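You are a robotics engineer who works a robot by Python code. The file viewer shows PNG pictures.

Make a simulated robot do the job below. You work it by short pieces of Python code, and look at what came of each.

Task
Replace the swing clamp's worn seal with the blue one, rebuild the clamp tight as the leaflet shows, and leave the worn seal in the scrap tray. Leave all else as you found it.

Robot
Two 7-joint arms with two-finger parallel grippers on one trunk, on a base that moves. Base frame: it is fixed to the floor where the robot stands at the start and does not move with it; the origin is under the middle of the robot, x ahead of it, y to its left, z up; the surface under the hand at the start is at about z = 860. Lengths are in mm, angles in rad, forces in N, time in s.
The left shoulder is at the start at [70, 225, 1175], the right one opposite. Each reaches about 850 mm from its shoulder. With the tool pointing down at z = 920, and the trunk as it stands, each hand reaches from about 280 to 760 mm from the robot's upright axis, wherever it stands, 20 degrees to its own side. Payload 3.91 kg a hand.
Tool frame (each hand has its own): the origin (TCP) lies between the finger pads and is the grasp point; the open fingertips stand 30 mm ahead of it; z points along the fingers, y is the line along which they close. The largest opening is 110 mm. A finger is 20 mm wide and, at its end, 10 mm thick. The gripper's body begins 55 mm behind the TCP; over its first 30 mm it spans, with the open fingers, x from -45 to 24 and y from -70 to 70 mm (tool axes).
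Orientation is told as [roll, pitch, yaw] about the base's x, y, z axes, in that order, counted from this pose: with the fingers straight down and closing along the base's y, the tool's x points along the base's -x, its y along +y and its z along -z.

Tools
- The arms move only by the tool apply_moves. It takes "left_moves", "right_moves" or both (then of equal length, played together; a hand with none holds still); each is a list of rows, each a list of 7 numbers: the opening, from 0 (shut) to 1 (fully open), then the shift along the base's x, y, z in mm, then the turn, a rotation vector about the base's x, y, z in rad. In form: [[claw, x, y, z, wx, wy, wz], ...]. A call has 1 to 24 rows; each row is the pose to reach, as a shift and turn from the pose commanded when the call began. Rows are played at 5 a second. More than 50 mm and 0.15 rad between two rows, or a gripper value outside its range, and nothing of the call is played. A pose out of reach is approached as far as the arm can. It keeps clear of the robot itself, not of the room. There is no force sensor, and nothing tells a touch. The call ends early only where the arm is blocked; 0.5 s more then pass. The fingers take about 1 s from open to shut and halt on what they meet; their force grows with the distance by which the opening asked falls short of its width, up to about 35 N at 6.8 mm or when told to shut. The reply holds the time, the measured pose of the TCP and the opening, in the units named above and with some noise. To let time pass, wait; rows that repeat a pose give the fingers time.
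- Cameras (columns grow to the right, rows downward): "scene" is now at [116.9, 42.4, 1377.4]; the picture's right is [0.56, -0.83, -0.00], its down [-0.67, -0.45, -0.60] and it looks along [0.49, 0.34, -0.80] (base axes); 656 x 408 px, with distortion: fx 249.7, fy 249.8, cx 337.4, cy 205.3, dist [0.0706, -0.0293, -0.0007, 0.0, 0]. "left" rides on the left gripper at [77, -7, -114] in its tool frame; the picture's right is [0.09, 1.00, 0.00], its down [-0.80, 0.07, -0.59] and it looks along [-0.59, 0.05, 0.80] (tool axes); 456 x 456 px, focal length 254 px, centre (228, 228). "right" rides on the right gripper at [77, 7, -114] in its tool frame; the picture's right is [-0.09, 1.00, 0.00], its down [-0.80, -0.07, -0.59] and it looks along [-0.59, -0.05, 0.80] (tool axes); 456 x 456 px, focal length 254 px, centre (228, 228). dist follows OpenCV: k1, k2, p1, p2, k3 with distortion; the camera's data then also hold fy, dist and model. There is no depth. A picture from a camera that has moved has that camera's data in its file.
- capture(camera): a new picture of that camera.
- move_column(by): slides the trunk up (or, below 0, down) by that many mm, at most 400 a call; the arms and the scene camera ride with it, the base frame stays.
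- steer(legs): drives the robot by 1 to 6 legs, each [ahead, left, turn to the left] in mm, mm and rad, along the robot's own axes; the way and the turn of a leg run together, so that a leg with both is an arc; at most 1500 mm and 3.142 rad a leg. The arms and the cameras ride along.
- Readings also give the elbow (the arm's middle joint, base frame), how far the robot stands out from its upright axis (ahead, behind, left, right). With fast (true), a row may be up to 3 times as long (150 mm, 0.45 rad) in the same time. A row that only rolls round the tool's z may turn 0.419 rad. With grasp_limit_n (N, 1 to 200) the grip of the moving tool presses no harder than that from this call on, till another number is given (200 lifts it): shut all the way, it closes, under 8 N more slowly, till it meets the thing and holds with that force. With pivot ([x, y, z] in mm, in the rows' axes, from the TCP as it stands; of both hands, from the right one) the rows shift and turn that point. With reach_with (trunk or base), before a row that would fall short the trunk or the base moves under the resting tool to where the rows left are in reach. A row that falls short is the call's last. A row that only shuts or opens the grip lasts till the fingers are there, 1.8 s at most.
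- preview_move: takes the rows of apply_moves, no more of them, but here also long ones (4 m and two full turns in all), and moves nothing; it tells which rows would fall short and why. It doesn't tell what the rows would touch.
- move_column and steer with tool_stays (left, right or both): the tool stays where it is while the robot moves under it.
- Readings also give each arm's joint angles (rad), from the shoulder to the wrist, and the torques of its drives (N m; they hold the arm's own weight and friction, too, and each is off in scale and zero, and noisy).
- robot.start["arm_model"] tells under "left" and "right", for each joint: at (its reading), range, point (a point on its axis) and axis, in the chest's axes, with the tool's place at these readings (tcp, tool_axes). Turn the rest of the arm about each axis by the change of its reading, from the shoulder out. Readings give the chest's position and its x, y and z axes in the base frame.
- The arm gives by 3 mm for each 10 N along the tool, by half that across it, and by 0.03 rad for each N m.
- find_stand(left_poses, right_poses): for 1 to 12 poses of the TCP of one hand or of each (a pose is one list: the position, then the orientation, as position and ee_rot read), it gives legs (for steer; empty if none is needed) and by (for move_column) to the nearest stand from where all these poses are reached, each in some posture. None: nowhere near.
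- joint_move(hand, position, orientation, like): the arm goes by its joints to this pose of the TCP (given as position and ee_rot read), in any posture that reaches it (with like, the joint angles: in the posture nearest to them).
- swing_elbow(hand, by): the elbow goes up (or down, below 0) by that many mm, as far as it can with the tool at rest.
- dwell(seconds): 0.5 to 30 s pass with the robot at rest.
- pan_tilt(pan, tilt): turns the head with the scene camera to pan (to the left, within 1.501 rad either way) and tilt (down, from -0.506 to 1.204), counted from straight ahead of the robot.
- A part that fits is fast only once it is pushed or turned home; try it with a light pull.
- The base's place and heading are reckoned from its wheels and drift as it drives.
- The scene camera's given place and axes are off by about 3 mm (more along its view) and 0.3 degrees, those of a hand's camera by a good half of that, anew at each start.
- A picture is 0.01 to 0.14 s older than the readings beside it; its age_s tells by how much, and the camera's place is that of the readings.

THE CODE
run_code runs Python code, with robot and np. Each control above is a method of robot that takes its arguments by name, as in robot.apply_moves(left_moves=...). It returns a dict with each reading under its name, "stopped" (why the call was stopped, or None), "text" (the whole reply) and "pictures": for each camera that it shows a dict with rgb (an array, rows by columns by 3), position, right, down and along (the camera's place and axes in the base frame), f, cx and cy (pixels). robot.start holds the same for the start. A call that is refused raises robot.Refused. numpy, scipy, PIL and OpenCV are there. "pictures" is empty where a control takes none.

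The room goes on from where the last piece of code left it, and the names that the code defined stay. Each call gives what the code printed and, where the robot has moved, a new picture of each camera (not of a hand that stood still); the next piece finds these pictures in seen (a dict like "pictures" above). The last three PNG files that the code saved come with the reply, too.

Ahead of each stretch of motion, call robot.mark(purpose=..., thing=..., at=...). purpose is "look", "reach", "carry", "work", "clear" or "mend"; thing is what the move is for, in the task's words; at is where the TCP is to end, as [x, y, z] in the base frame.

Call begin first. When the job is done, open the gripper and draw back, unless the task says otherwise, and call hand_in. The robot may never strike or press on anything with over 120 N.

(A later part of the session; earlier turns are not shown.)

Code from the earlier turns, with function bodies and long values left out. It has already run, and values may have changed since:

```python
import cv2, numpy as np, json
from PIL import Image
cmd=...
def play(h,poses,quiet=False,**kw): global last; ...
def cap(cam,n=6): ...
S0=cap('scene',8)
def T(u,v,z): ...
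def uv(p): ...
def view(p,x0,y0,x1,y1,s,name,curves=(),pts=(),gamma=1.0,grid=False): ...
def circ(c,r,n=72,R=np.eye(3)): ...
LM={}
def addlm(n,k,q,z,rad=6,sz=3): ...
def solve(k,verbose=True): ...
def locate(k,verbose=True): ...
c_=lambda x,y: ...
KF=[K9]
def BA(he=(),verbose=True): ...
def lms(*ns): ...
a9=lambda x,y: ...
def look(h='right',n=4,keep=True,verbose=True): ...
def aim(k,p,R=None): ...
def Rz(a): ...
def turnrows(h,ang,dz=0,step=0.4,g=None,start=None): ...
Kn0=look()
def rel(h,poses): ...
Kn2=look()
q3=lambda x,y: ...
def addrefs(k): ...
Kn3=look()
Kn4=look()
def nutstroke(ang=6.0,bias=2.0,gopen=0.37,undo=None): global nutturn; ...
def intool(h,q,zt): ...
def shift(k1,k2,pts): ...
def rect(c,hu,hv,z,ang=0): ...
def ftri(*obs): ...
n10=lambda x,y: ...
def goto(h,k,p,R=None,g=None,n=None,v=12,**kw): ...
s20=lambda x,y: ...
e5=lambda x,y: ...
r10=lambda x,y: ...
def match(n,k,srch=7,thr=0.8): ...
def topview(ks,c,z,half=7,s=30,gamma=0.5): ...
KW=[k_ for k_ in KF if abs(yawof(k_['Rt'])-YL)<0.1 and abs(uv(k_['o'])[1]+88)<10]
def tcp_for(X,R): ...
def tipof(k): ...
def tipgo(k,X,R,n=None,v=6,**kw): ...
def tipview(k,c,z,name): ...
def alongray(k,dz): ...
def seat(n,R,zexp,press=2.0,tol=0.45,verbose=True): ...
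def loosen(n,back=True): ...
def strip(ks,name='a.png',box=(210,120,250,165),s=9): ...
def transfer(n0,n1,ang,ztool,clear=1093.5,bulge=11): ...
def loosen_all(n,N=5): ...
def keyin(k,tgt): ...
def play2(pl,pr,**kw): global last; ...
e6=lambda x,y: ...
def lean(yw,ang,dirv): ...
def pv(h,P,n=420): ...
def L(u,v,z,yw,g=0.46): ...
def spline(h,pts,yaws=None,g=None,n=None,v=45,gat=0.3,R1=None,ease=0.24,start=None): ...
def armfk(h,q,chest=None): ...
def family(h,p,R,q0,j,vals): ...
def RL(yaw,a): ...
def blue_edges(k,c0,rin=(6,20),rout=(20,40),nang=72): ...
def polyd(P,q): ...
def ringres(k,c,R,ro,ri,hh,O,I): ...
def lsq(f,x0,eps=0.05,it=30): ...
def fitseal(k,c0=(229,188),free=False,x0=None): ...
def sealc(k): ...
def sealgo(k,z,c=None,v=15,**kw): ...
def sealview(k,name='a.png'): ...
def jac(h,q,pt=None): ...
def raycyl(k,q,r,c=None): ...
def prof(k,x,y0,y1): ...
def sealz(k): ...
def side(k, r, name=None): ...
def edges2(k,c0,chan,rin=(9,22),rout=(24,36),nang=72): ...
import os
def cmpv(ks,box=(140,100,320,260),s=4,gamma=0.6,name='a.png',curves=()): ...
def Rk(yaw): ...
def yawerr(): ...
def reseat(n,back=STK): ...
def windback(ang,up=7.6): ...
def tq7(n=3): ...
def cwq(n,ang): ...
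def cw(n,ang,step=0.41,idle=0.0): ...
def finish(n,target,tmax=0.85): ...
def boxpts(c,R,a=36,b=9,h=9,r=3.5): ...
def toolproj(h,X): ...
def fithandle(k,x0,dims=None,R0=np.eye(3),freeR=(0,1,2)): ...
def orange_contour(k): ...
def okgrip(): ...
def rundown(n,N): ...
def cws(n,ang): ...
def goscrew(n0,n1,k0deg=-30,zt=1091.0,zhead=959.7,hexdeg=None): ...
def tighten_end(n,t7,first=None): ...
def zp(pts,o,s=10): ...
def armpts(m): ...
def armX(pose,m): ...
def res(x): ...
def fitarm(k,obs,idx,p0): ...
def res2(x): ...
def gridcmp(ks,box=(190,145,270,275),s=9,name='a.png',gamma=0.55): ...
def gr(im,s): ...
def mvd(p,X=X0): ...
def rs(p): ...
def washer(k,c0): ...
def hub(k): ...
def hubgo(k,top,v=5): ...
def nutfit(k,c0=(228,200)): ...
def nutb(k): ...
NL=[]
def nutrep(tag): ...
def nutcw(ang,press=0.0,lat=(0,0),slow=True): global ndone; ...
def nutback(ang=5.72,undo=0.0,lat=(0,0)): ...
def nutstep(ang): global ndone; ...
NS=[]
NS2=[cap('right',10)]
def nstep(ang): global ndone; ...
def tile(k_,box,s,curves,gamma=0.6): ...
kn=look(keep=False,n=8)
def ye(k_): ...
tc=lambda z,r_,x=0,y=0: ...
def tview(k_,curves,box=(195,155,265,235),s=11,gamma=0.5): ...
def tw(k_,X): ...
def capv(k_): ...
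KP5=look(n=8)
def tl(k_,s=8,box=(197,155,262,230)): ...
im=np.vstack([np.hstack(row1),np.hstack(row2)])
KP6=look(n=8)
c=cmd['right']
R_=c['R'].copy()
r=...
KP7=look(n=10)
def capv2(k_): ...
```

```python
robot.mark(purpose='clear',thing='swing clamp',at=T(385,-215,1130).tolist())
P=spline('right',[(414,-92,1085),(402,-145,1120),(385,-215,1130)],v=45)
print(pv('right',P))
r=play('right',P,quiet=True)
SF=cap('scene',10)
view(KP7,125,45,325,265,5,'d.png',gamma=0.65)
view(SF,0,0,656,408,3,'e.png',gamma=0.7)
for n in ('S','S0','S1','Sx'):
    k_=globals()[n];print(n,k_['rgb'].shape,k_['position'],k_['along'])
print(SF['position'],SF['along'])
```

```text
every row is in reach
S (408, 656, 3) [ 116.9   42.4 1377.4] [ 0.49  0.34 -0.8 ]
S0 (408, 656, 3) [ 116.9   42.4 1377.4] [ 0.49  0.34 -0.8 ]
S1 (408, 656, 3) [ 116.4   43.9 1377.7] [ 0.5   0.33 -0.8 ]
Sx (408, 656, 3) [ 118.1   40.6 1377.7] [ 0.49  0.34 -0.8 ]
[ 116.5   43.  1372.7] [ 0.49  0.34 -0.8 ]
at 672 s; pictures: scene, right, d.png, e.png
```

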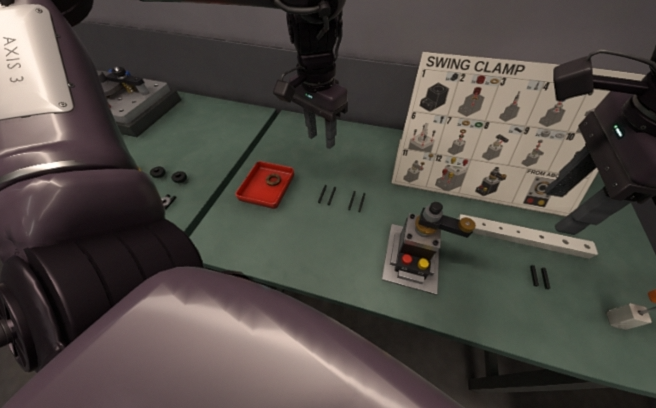

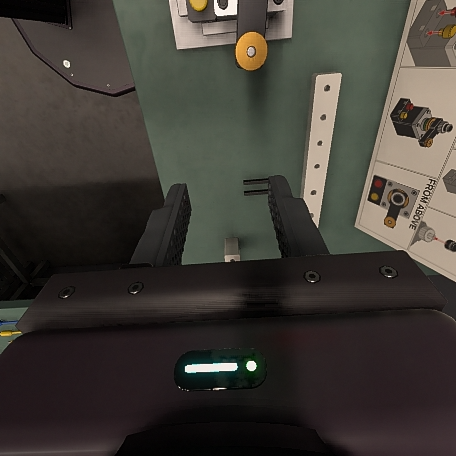

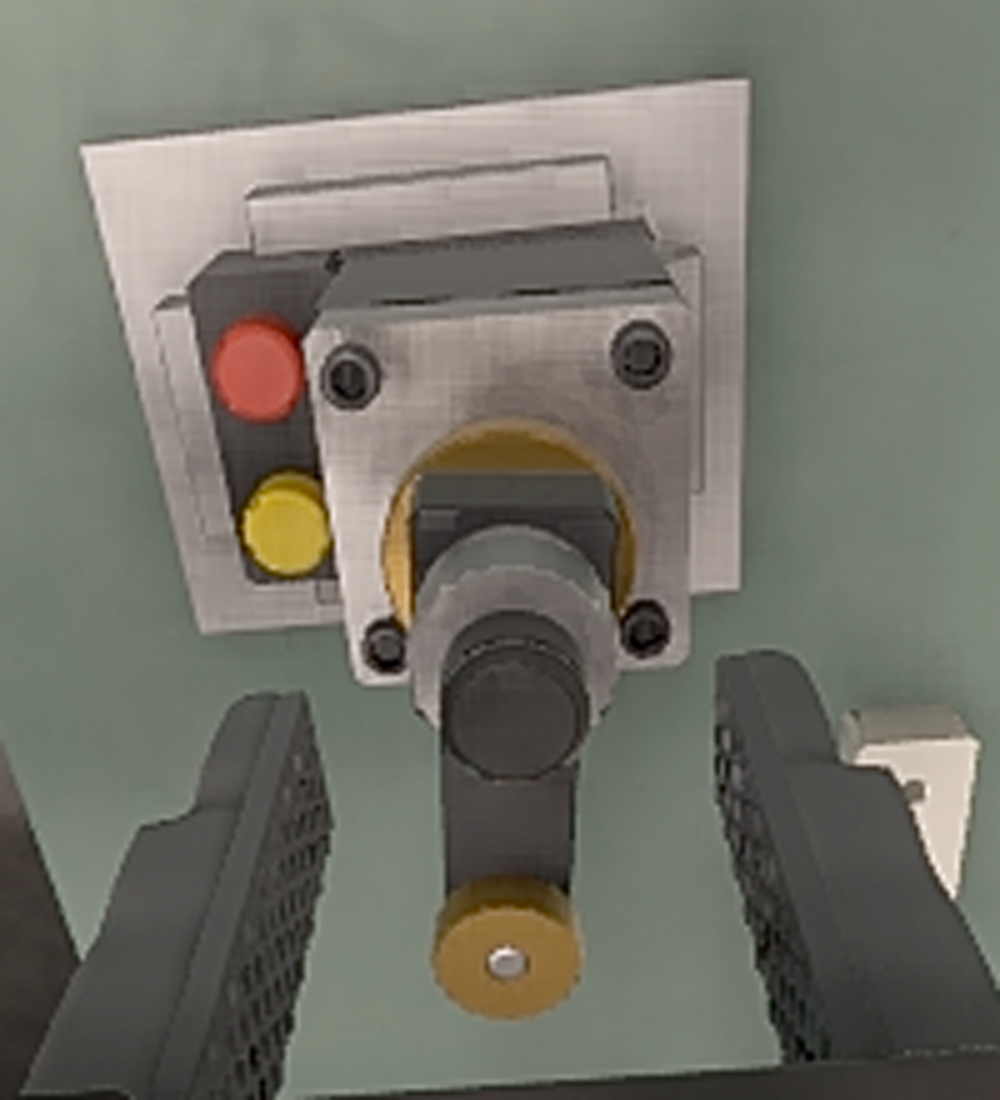

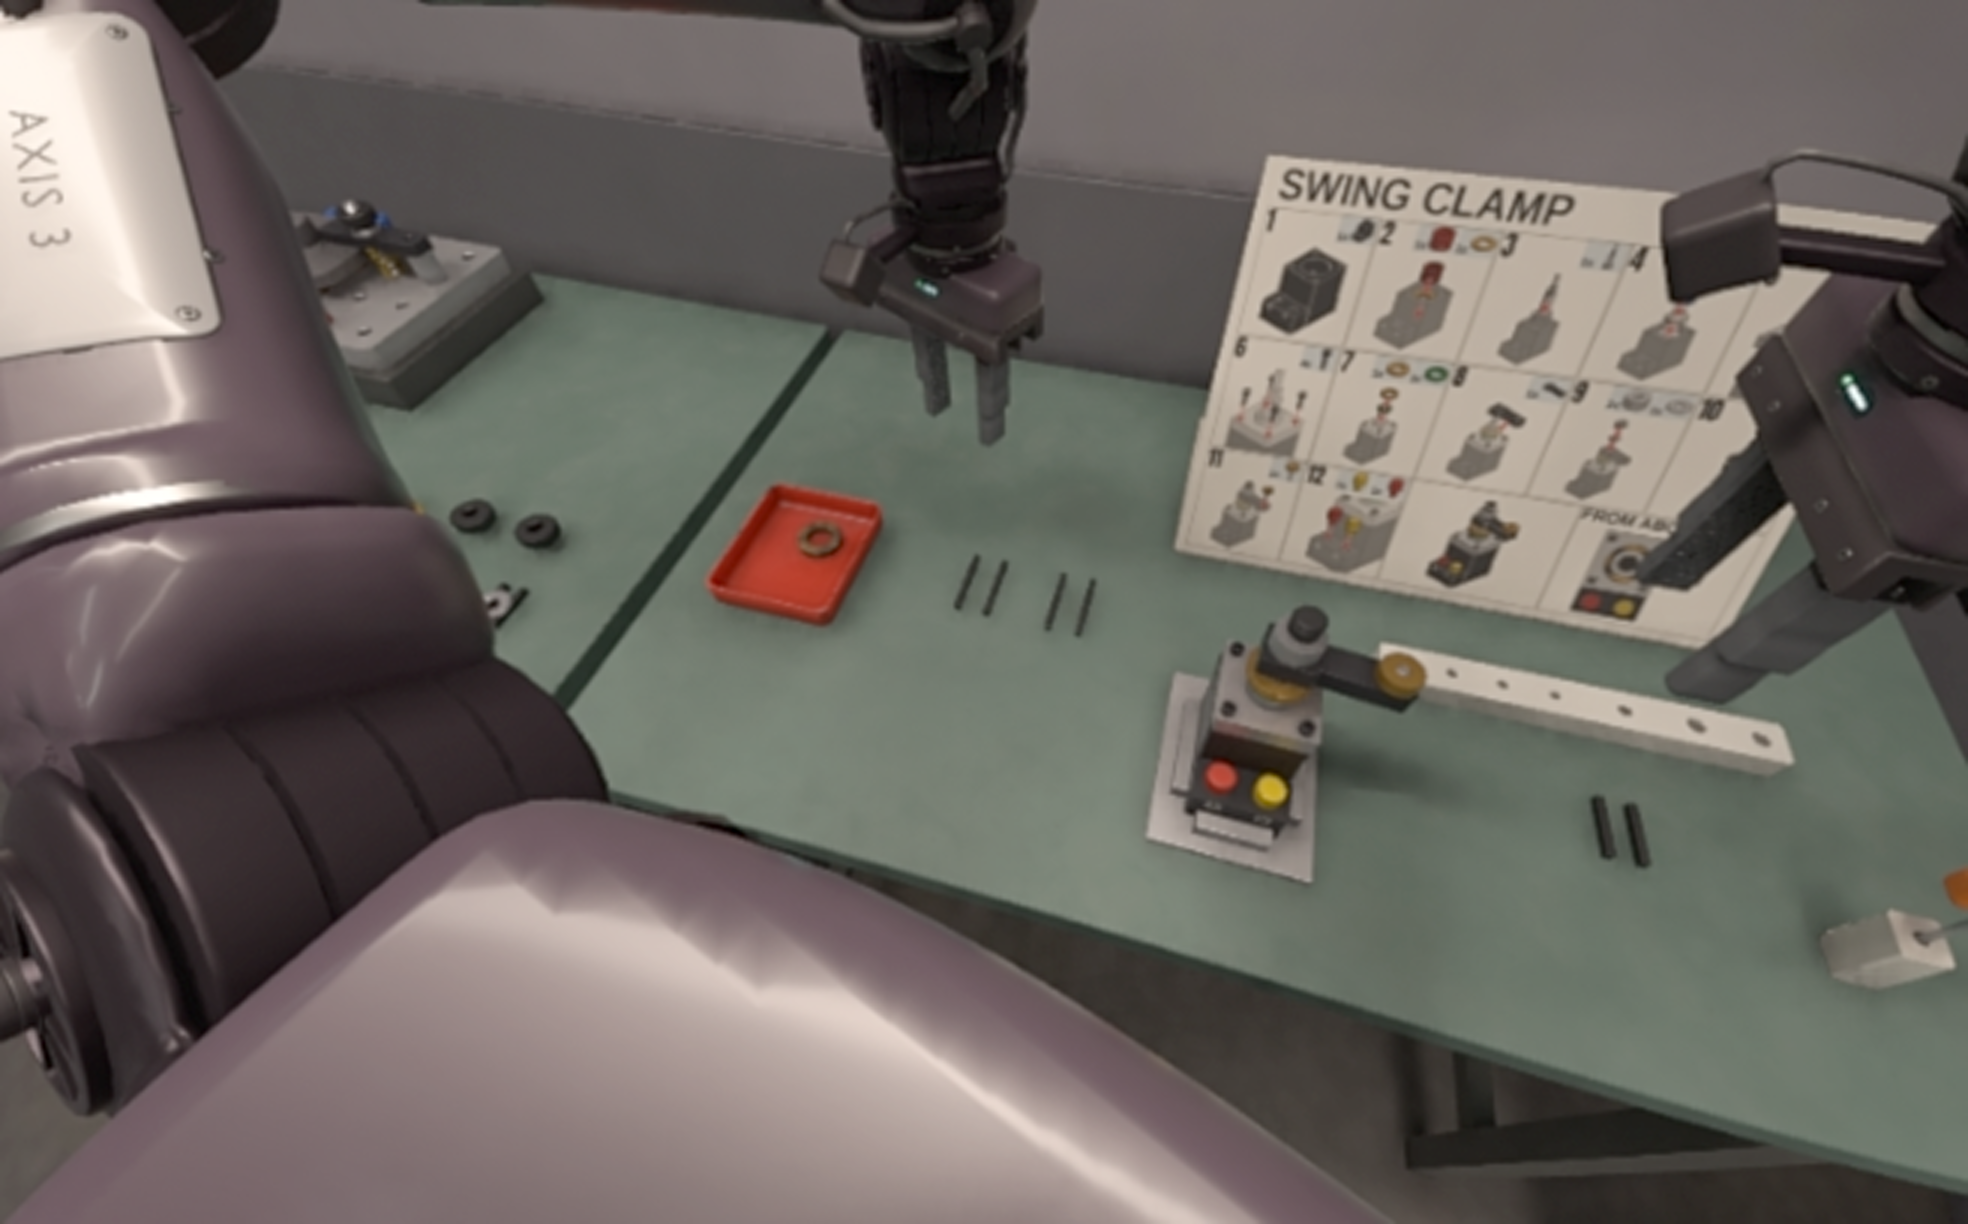

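```python
ims=[]
for k_ in (S0,SF):
    ims.append(tile(k_,(220,130,656,345),4,[],gamma=0.7))
Image.fromarray(np.vstack(ims)).save('f.png')
ims=[tile(k_,(375,190,490,300),8,[],gamma=0.6) for k_ in (S0,SF)]
Image.fromarray(np.hstack(ims)).save('g.png')
ims=[tile(k_,(150,70,310,260),6,[],gamma=0.6) for k_ in (KW[1],KP7)]
Image.fromarray(np.hstack(ims)).save('h.png')
```

```text
at 672 s; pictures: f.png, g.png, h.png
```

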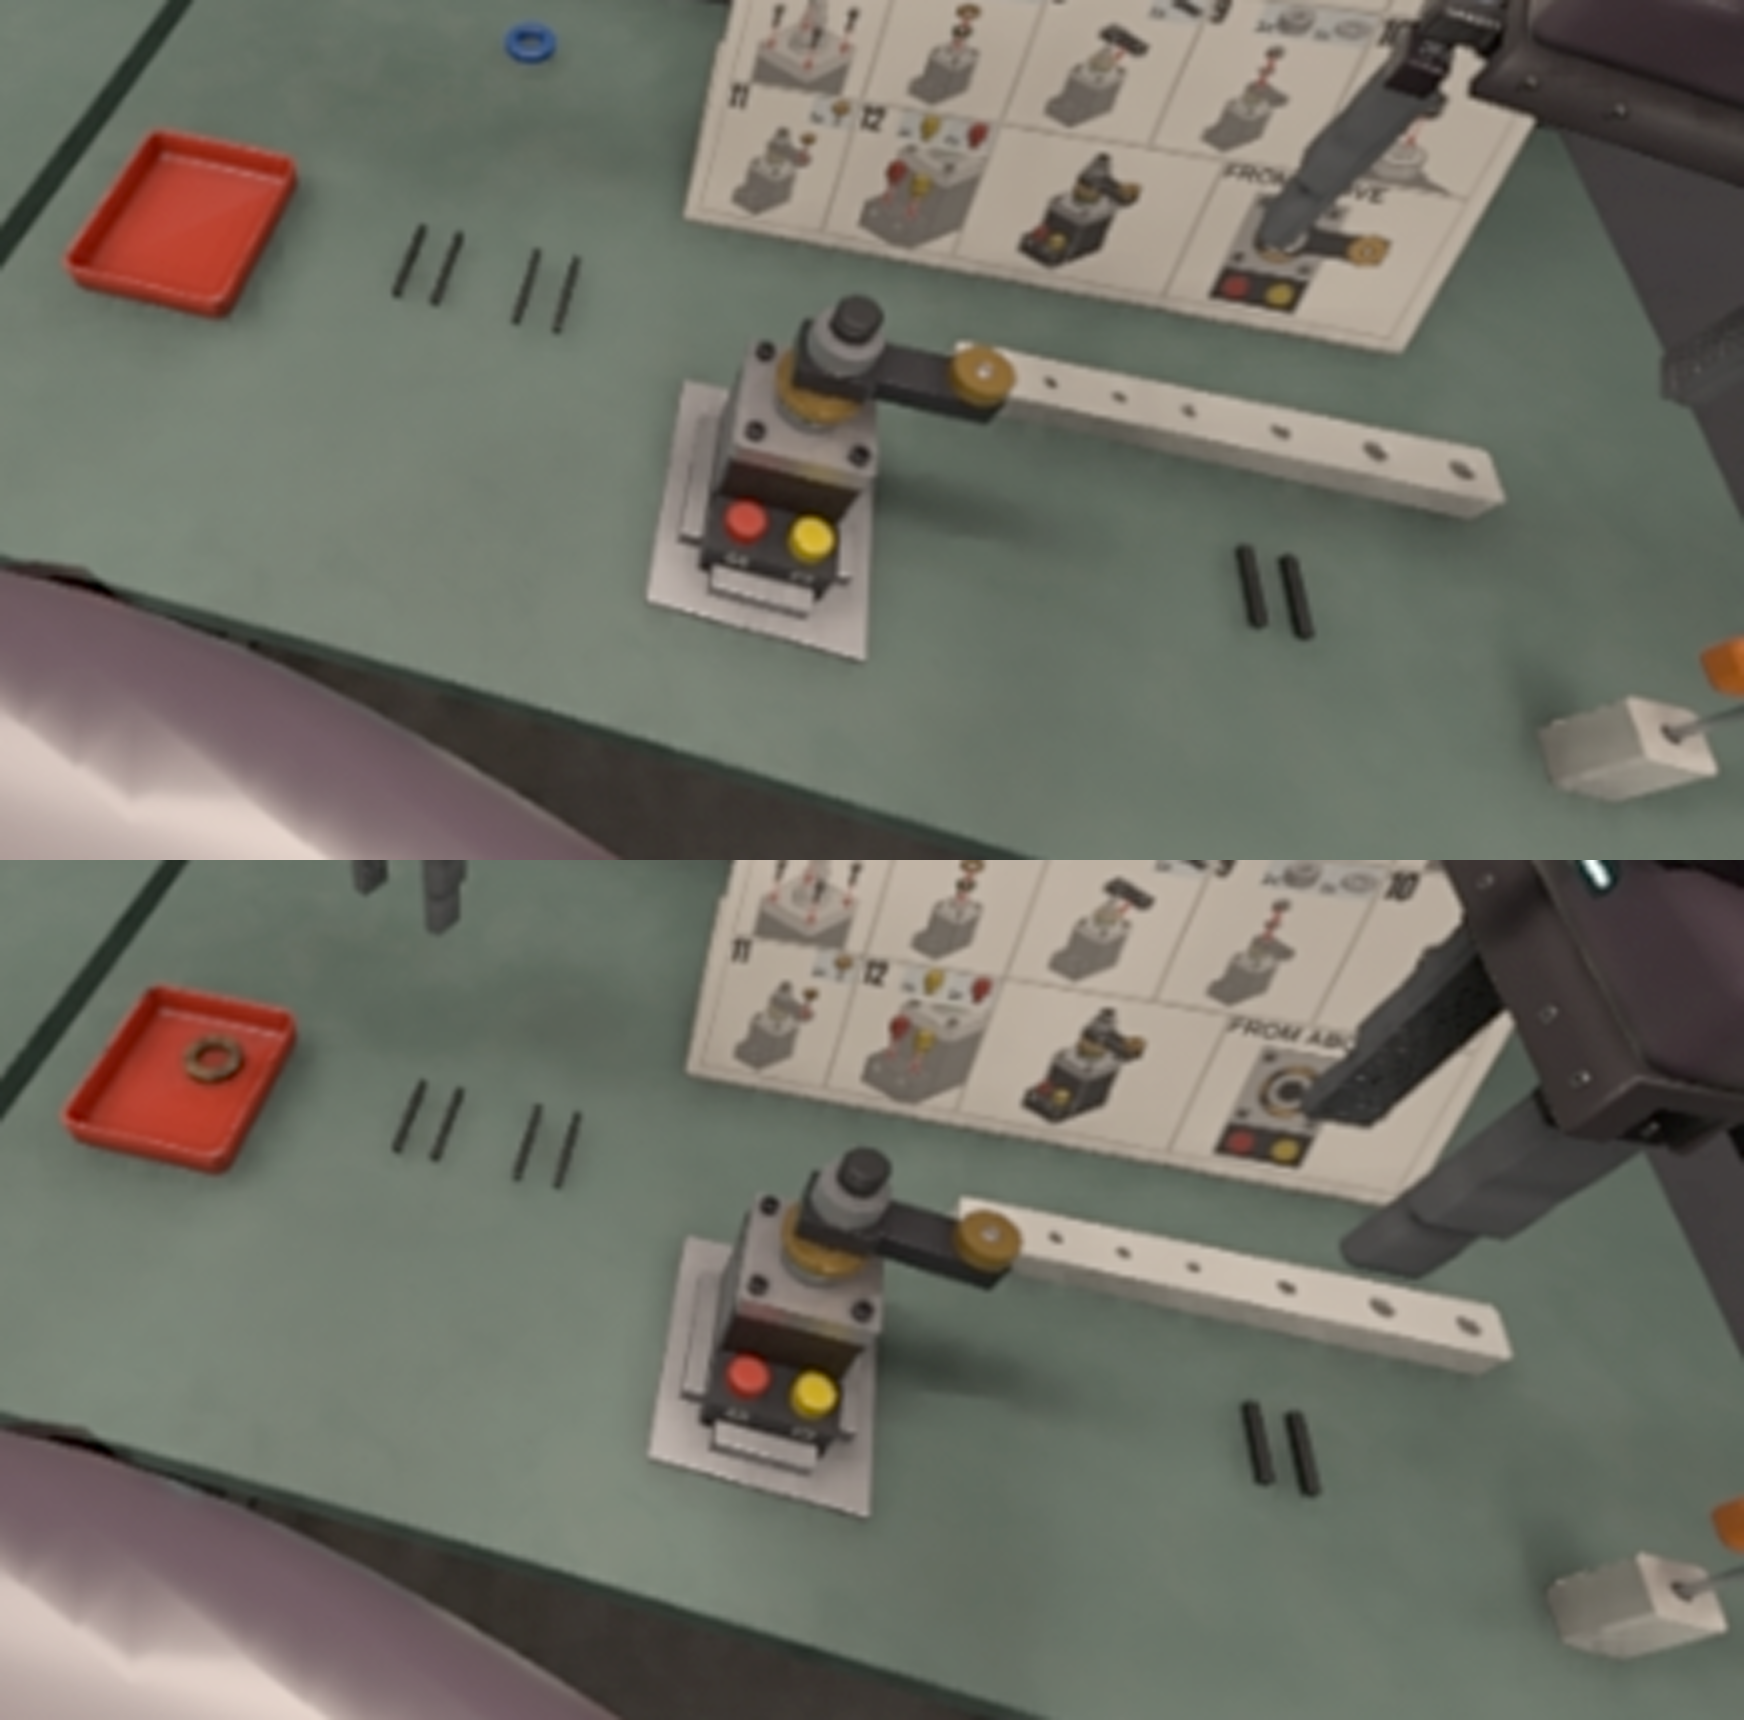

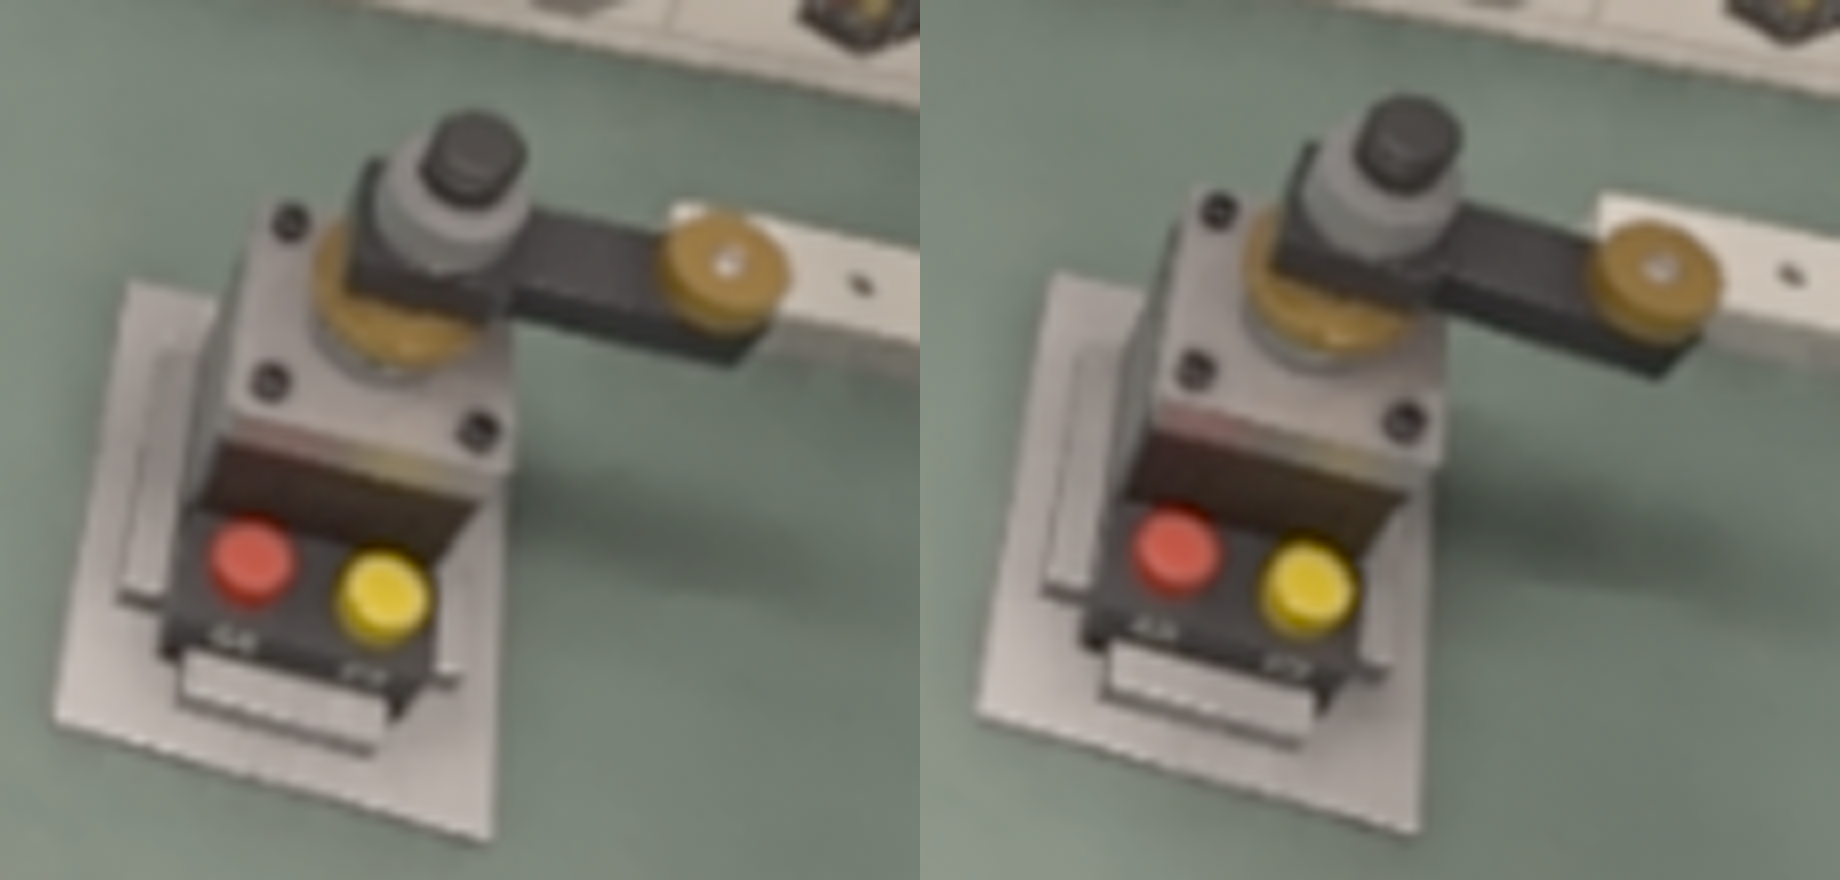

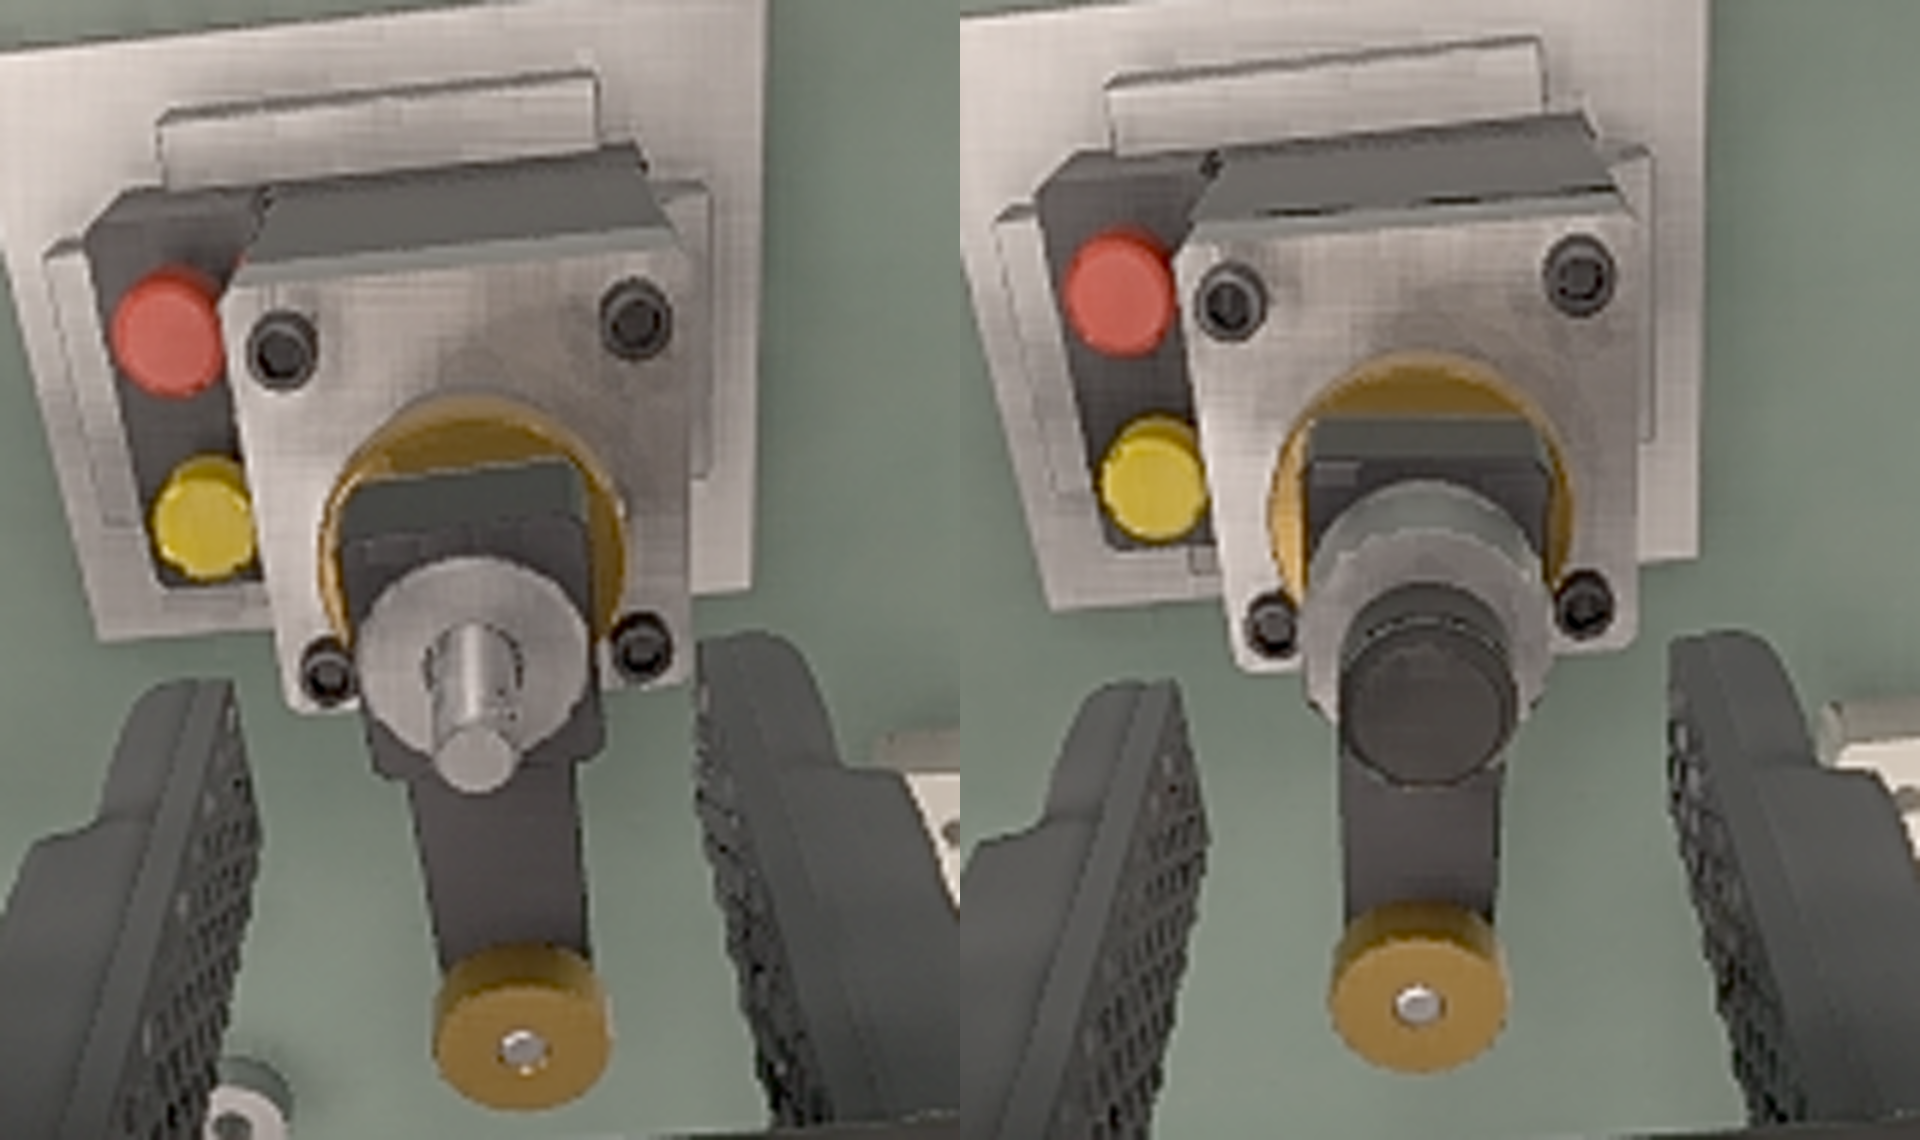

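```python
prs=[(Kn0,kn),(Kn3,NL[8]),(Kn2,NS[3]),(Kn4,NS2[-1])]
rows_=[np.hstack([tile(p_[j],(165,75,295,190),4,[],gamma=0.55) for p_ in prs]) for j in (0,1)]
Image.fromarray(np.vstack(rows_)).save('i.png')
print([n for n in LM])
for n in LM:
    u_=uv(LM[n]['X'])
    if abs(u_[0]-415)<80 and abs(u_[1]+88)<60: print(n,u_,LM[n]['on'])
```

```text
['pFR', 'pFL', 'pBL', 'yel', 'red', 'sFR', 'sFL', 'k1', 'k2', 'h6', 'h5', 'h4', 'h3', 'h2', 'knob', 'r1', 'r2', 'r3', 'r4', 'b0', 'b1', 'b2', 'b3', 'b4', 'b5', 'b6', 'b7', 'pBR', 'sBR', 'lfBL', 'sBL', 'h1', 'st0', 'st1', 'nutc', 'capc', 'k3', 'k4', 'k5', 'k6', 'rc', 'nut2', 'c0', 'c1', 'oFL', 'oFR', 'oBL', 'oBR']
pBL [469.2  -31.51 865.19] True
yel [ 366.39 -102.36  908.78] True
red [366.5  -70.48 906.71] True
sFR [ 391.02 -110.48  952.88] False
sFL [390.96 -62.45 952.35] False
k1 [ 341.51 -110.83  877.71] True
k2 [340.93 -62.24 879.03] True
knob [ 414.93 -145.97 1006.  ] False
pBR [ 468.8  -141.33  865.74] True
sBR [ 438.99 -110.98  954.63] False
sBL [438.2  -61.96 952.6 ] False
k3 [458.39 -62.31 878.51] True
k4 [ 458.23 -110.8   878.46] True
k5 [438.94 -42.88 878.5 ] True
k6 [ 439.33 -129.58  878.52] True
oFL [390.7  -62.46 935.3 ] False
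oFR [ 390.83 -110.84  935.3 ] False
oBL [438.48 -61.89 935.3 ] False
oBR [ 438.82 -110.44  935.3 ] False
at 672 s; pictures: none, as the robot has not moved
```

View /workdir/runs/start0/i.png

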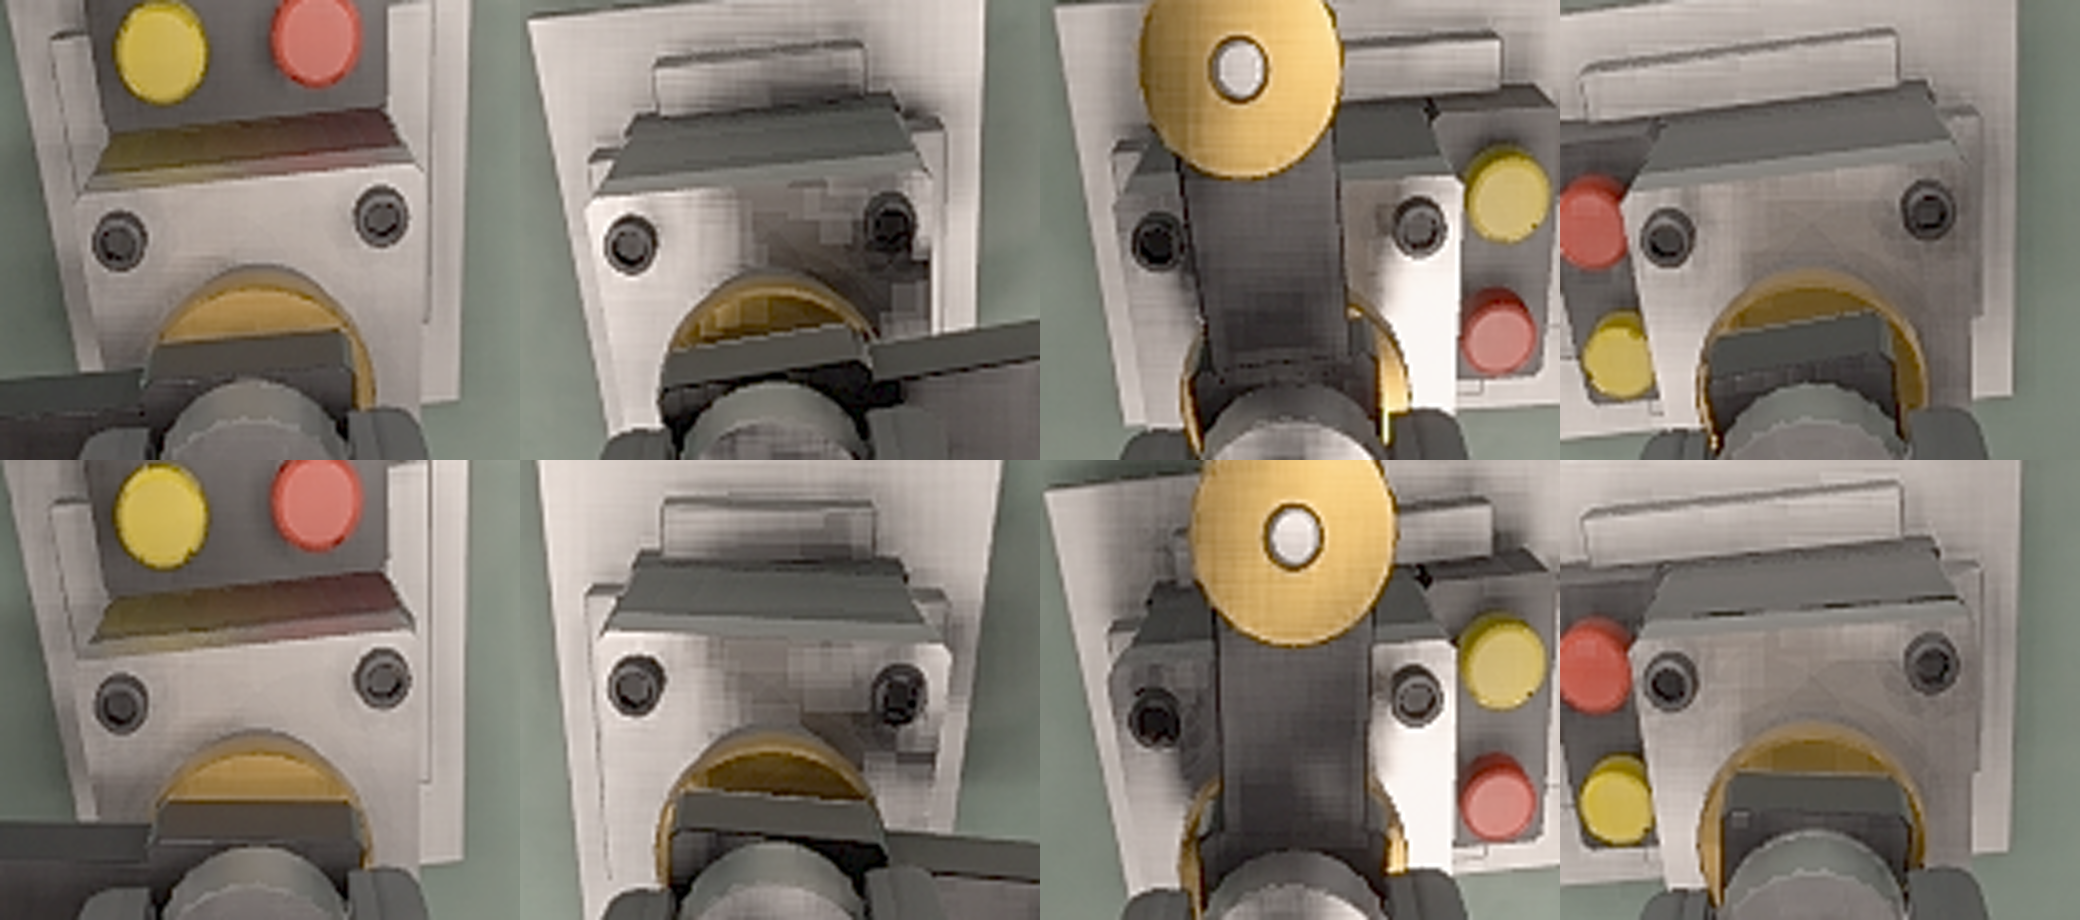

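Request:
hand_in()

```text
Handed in.
```

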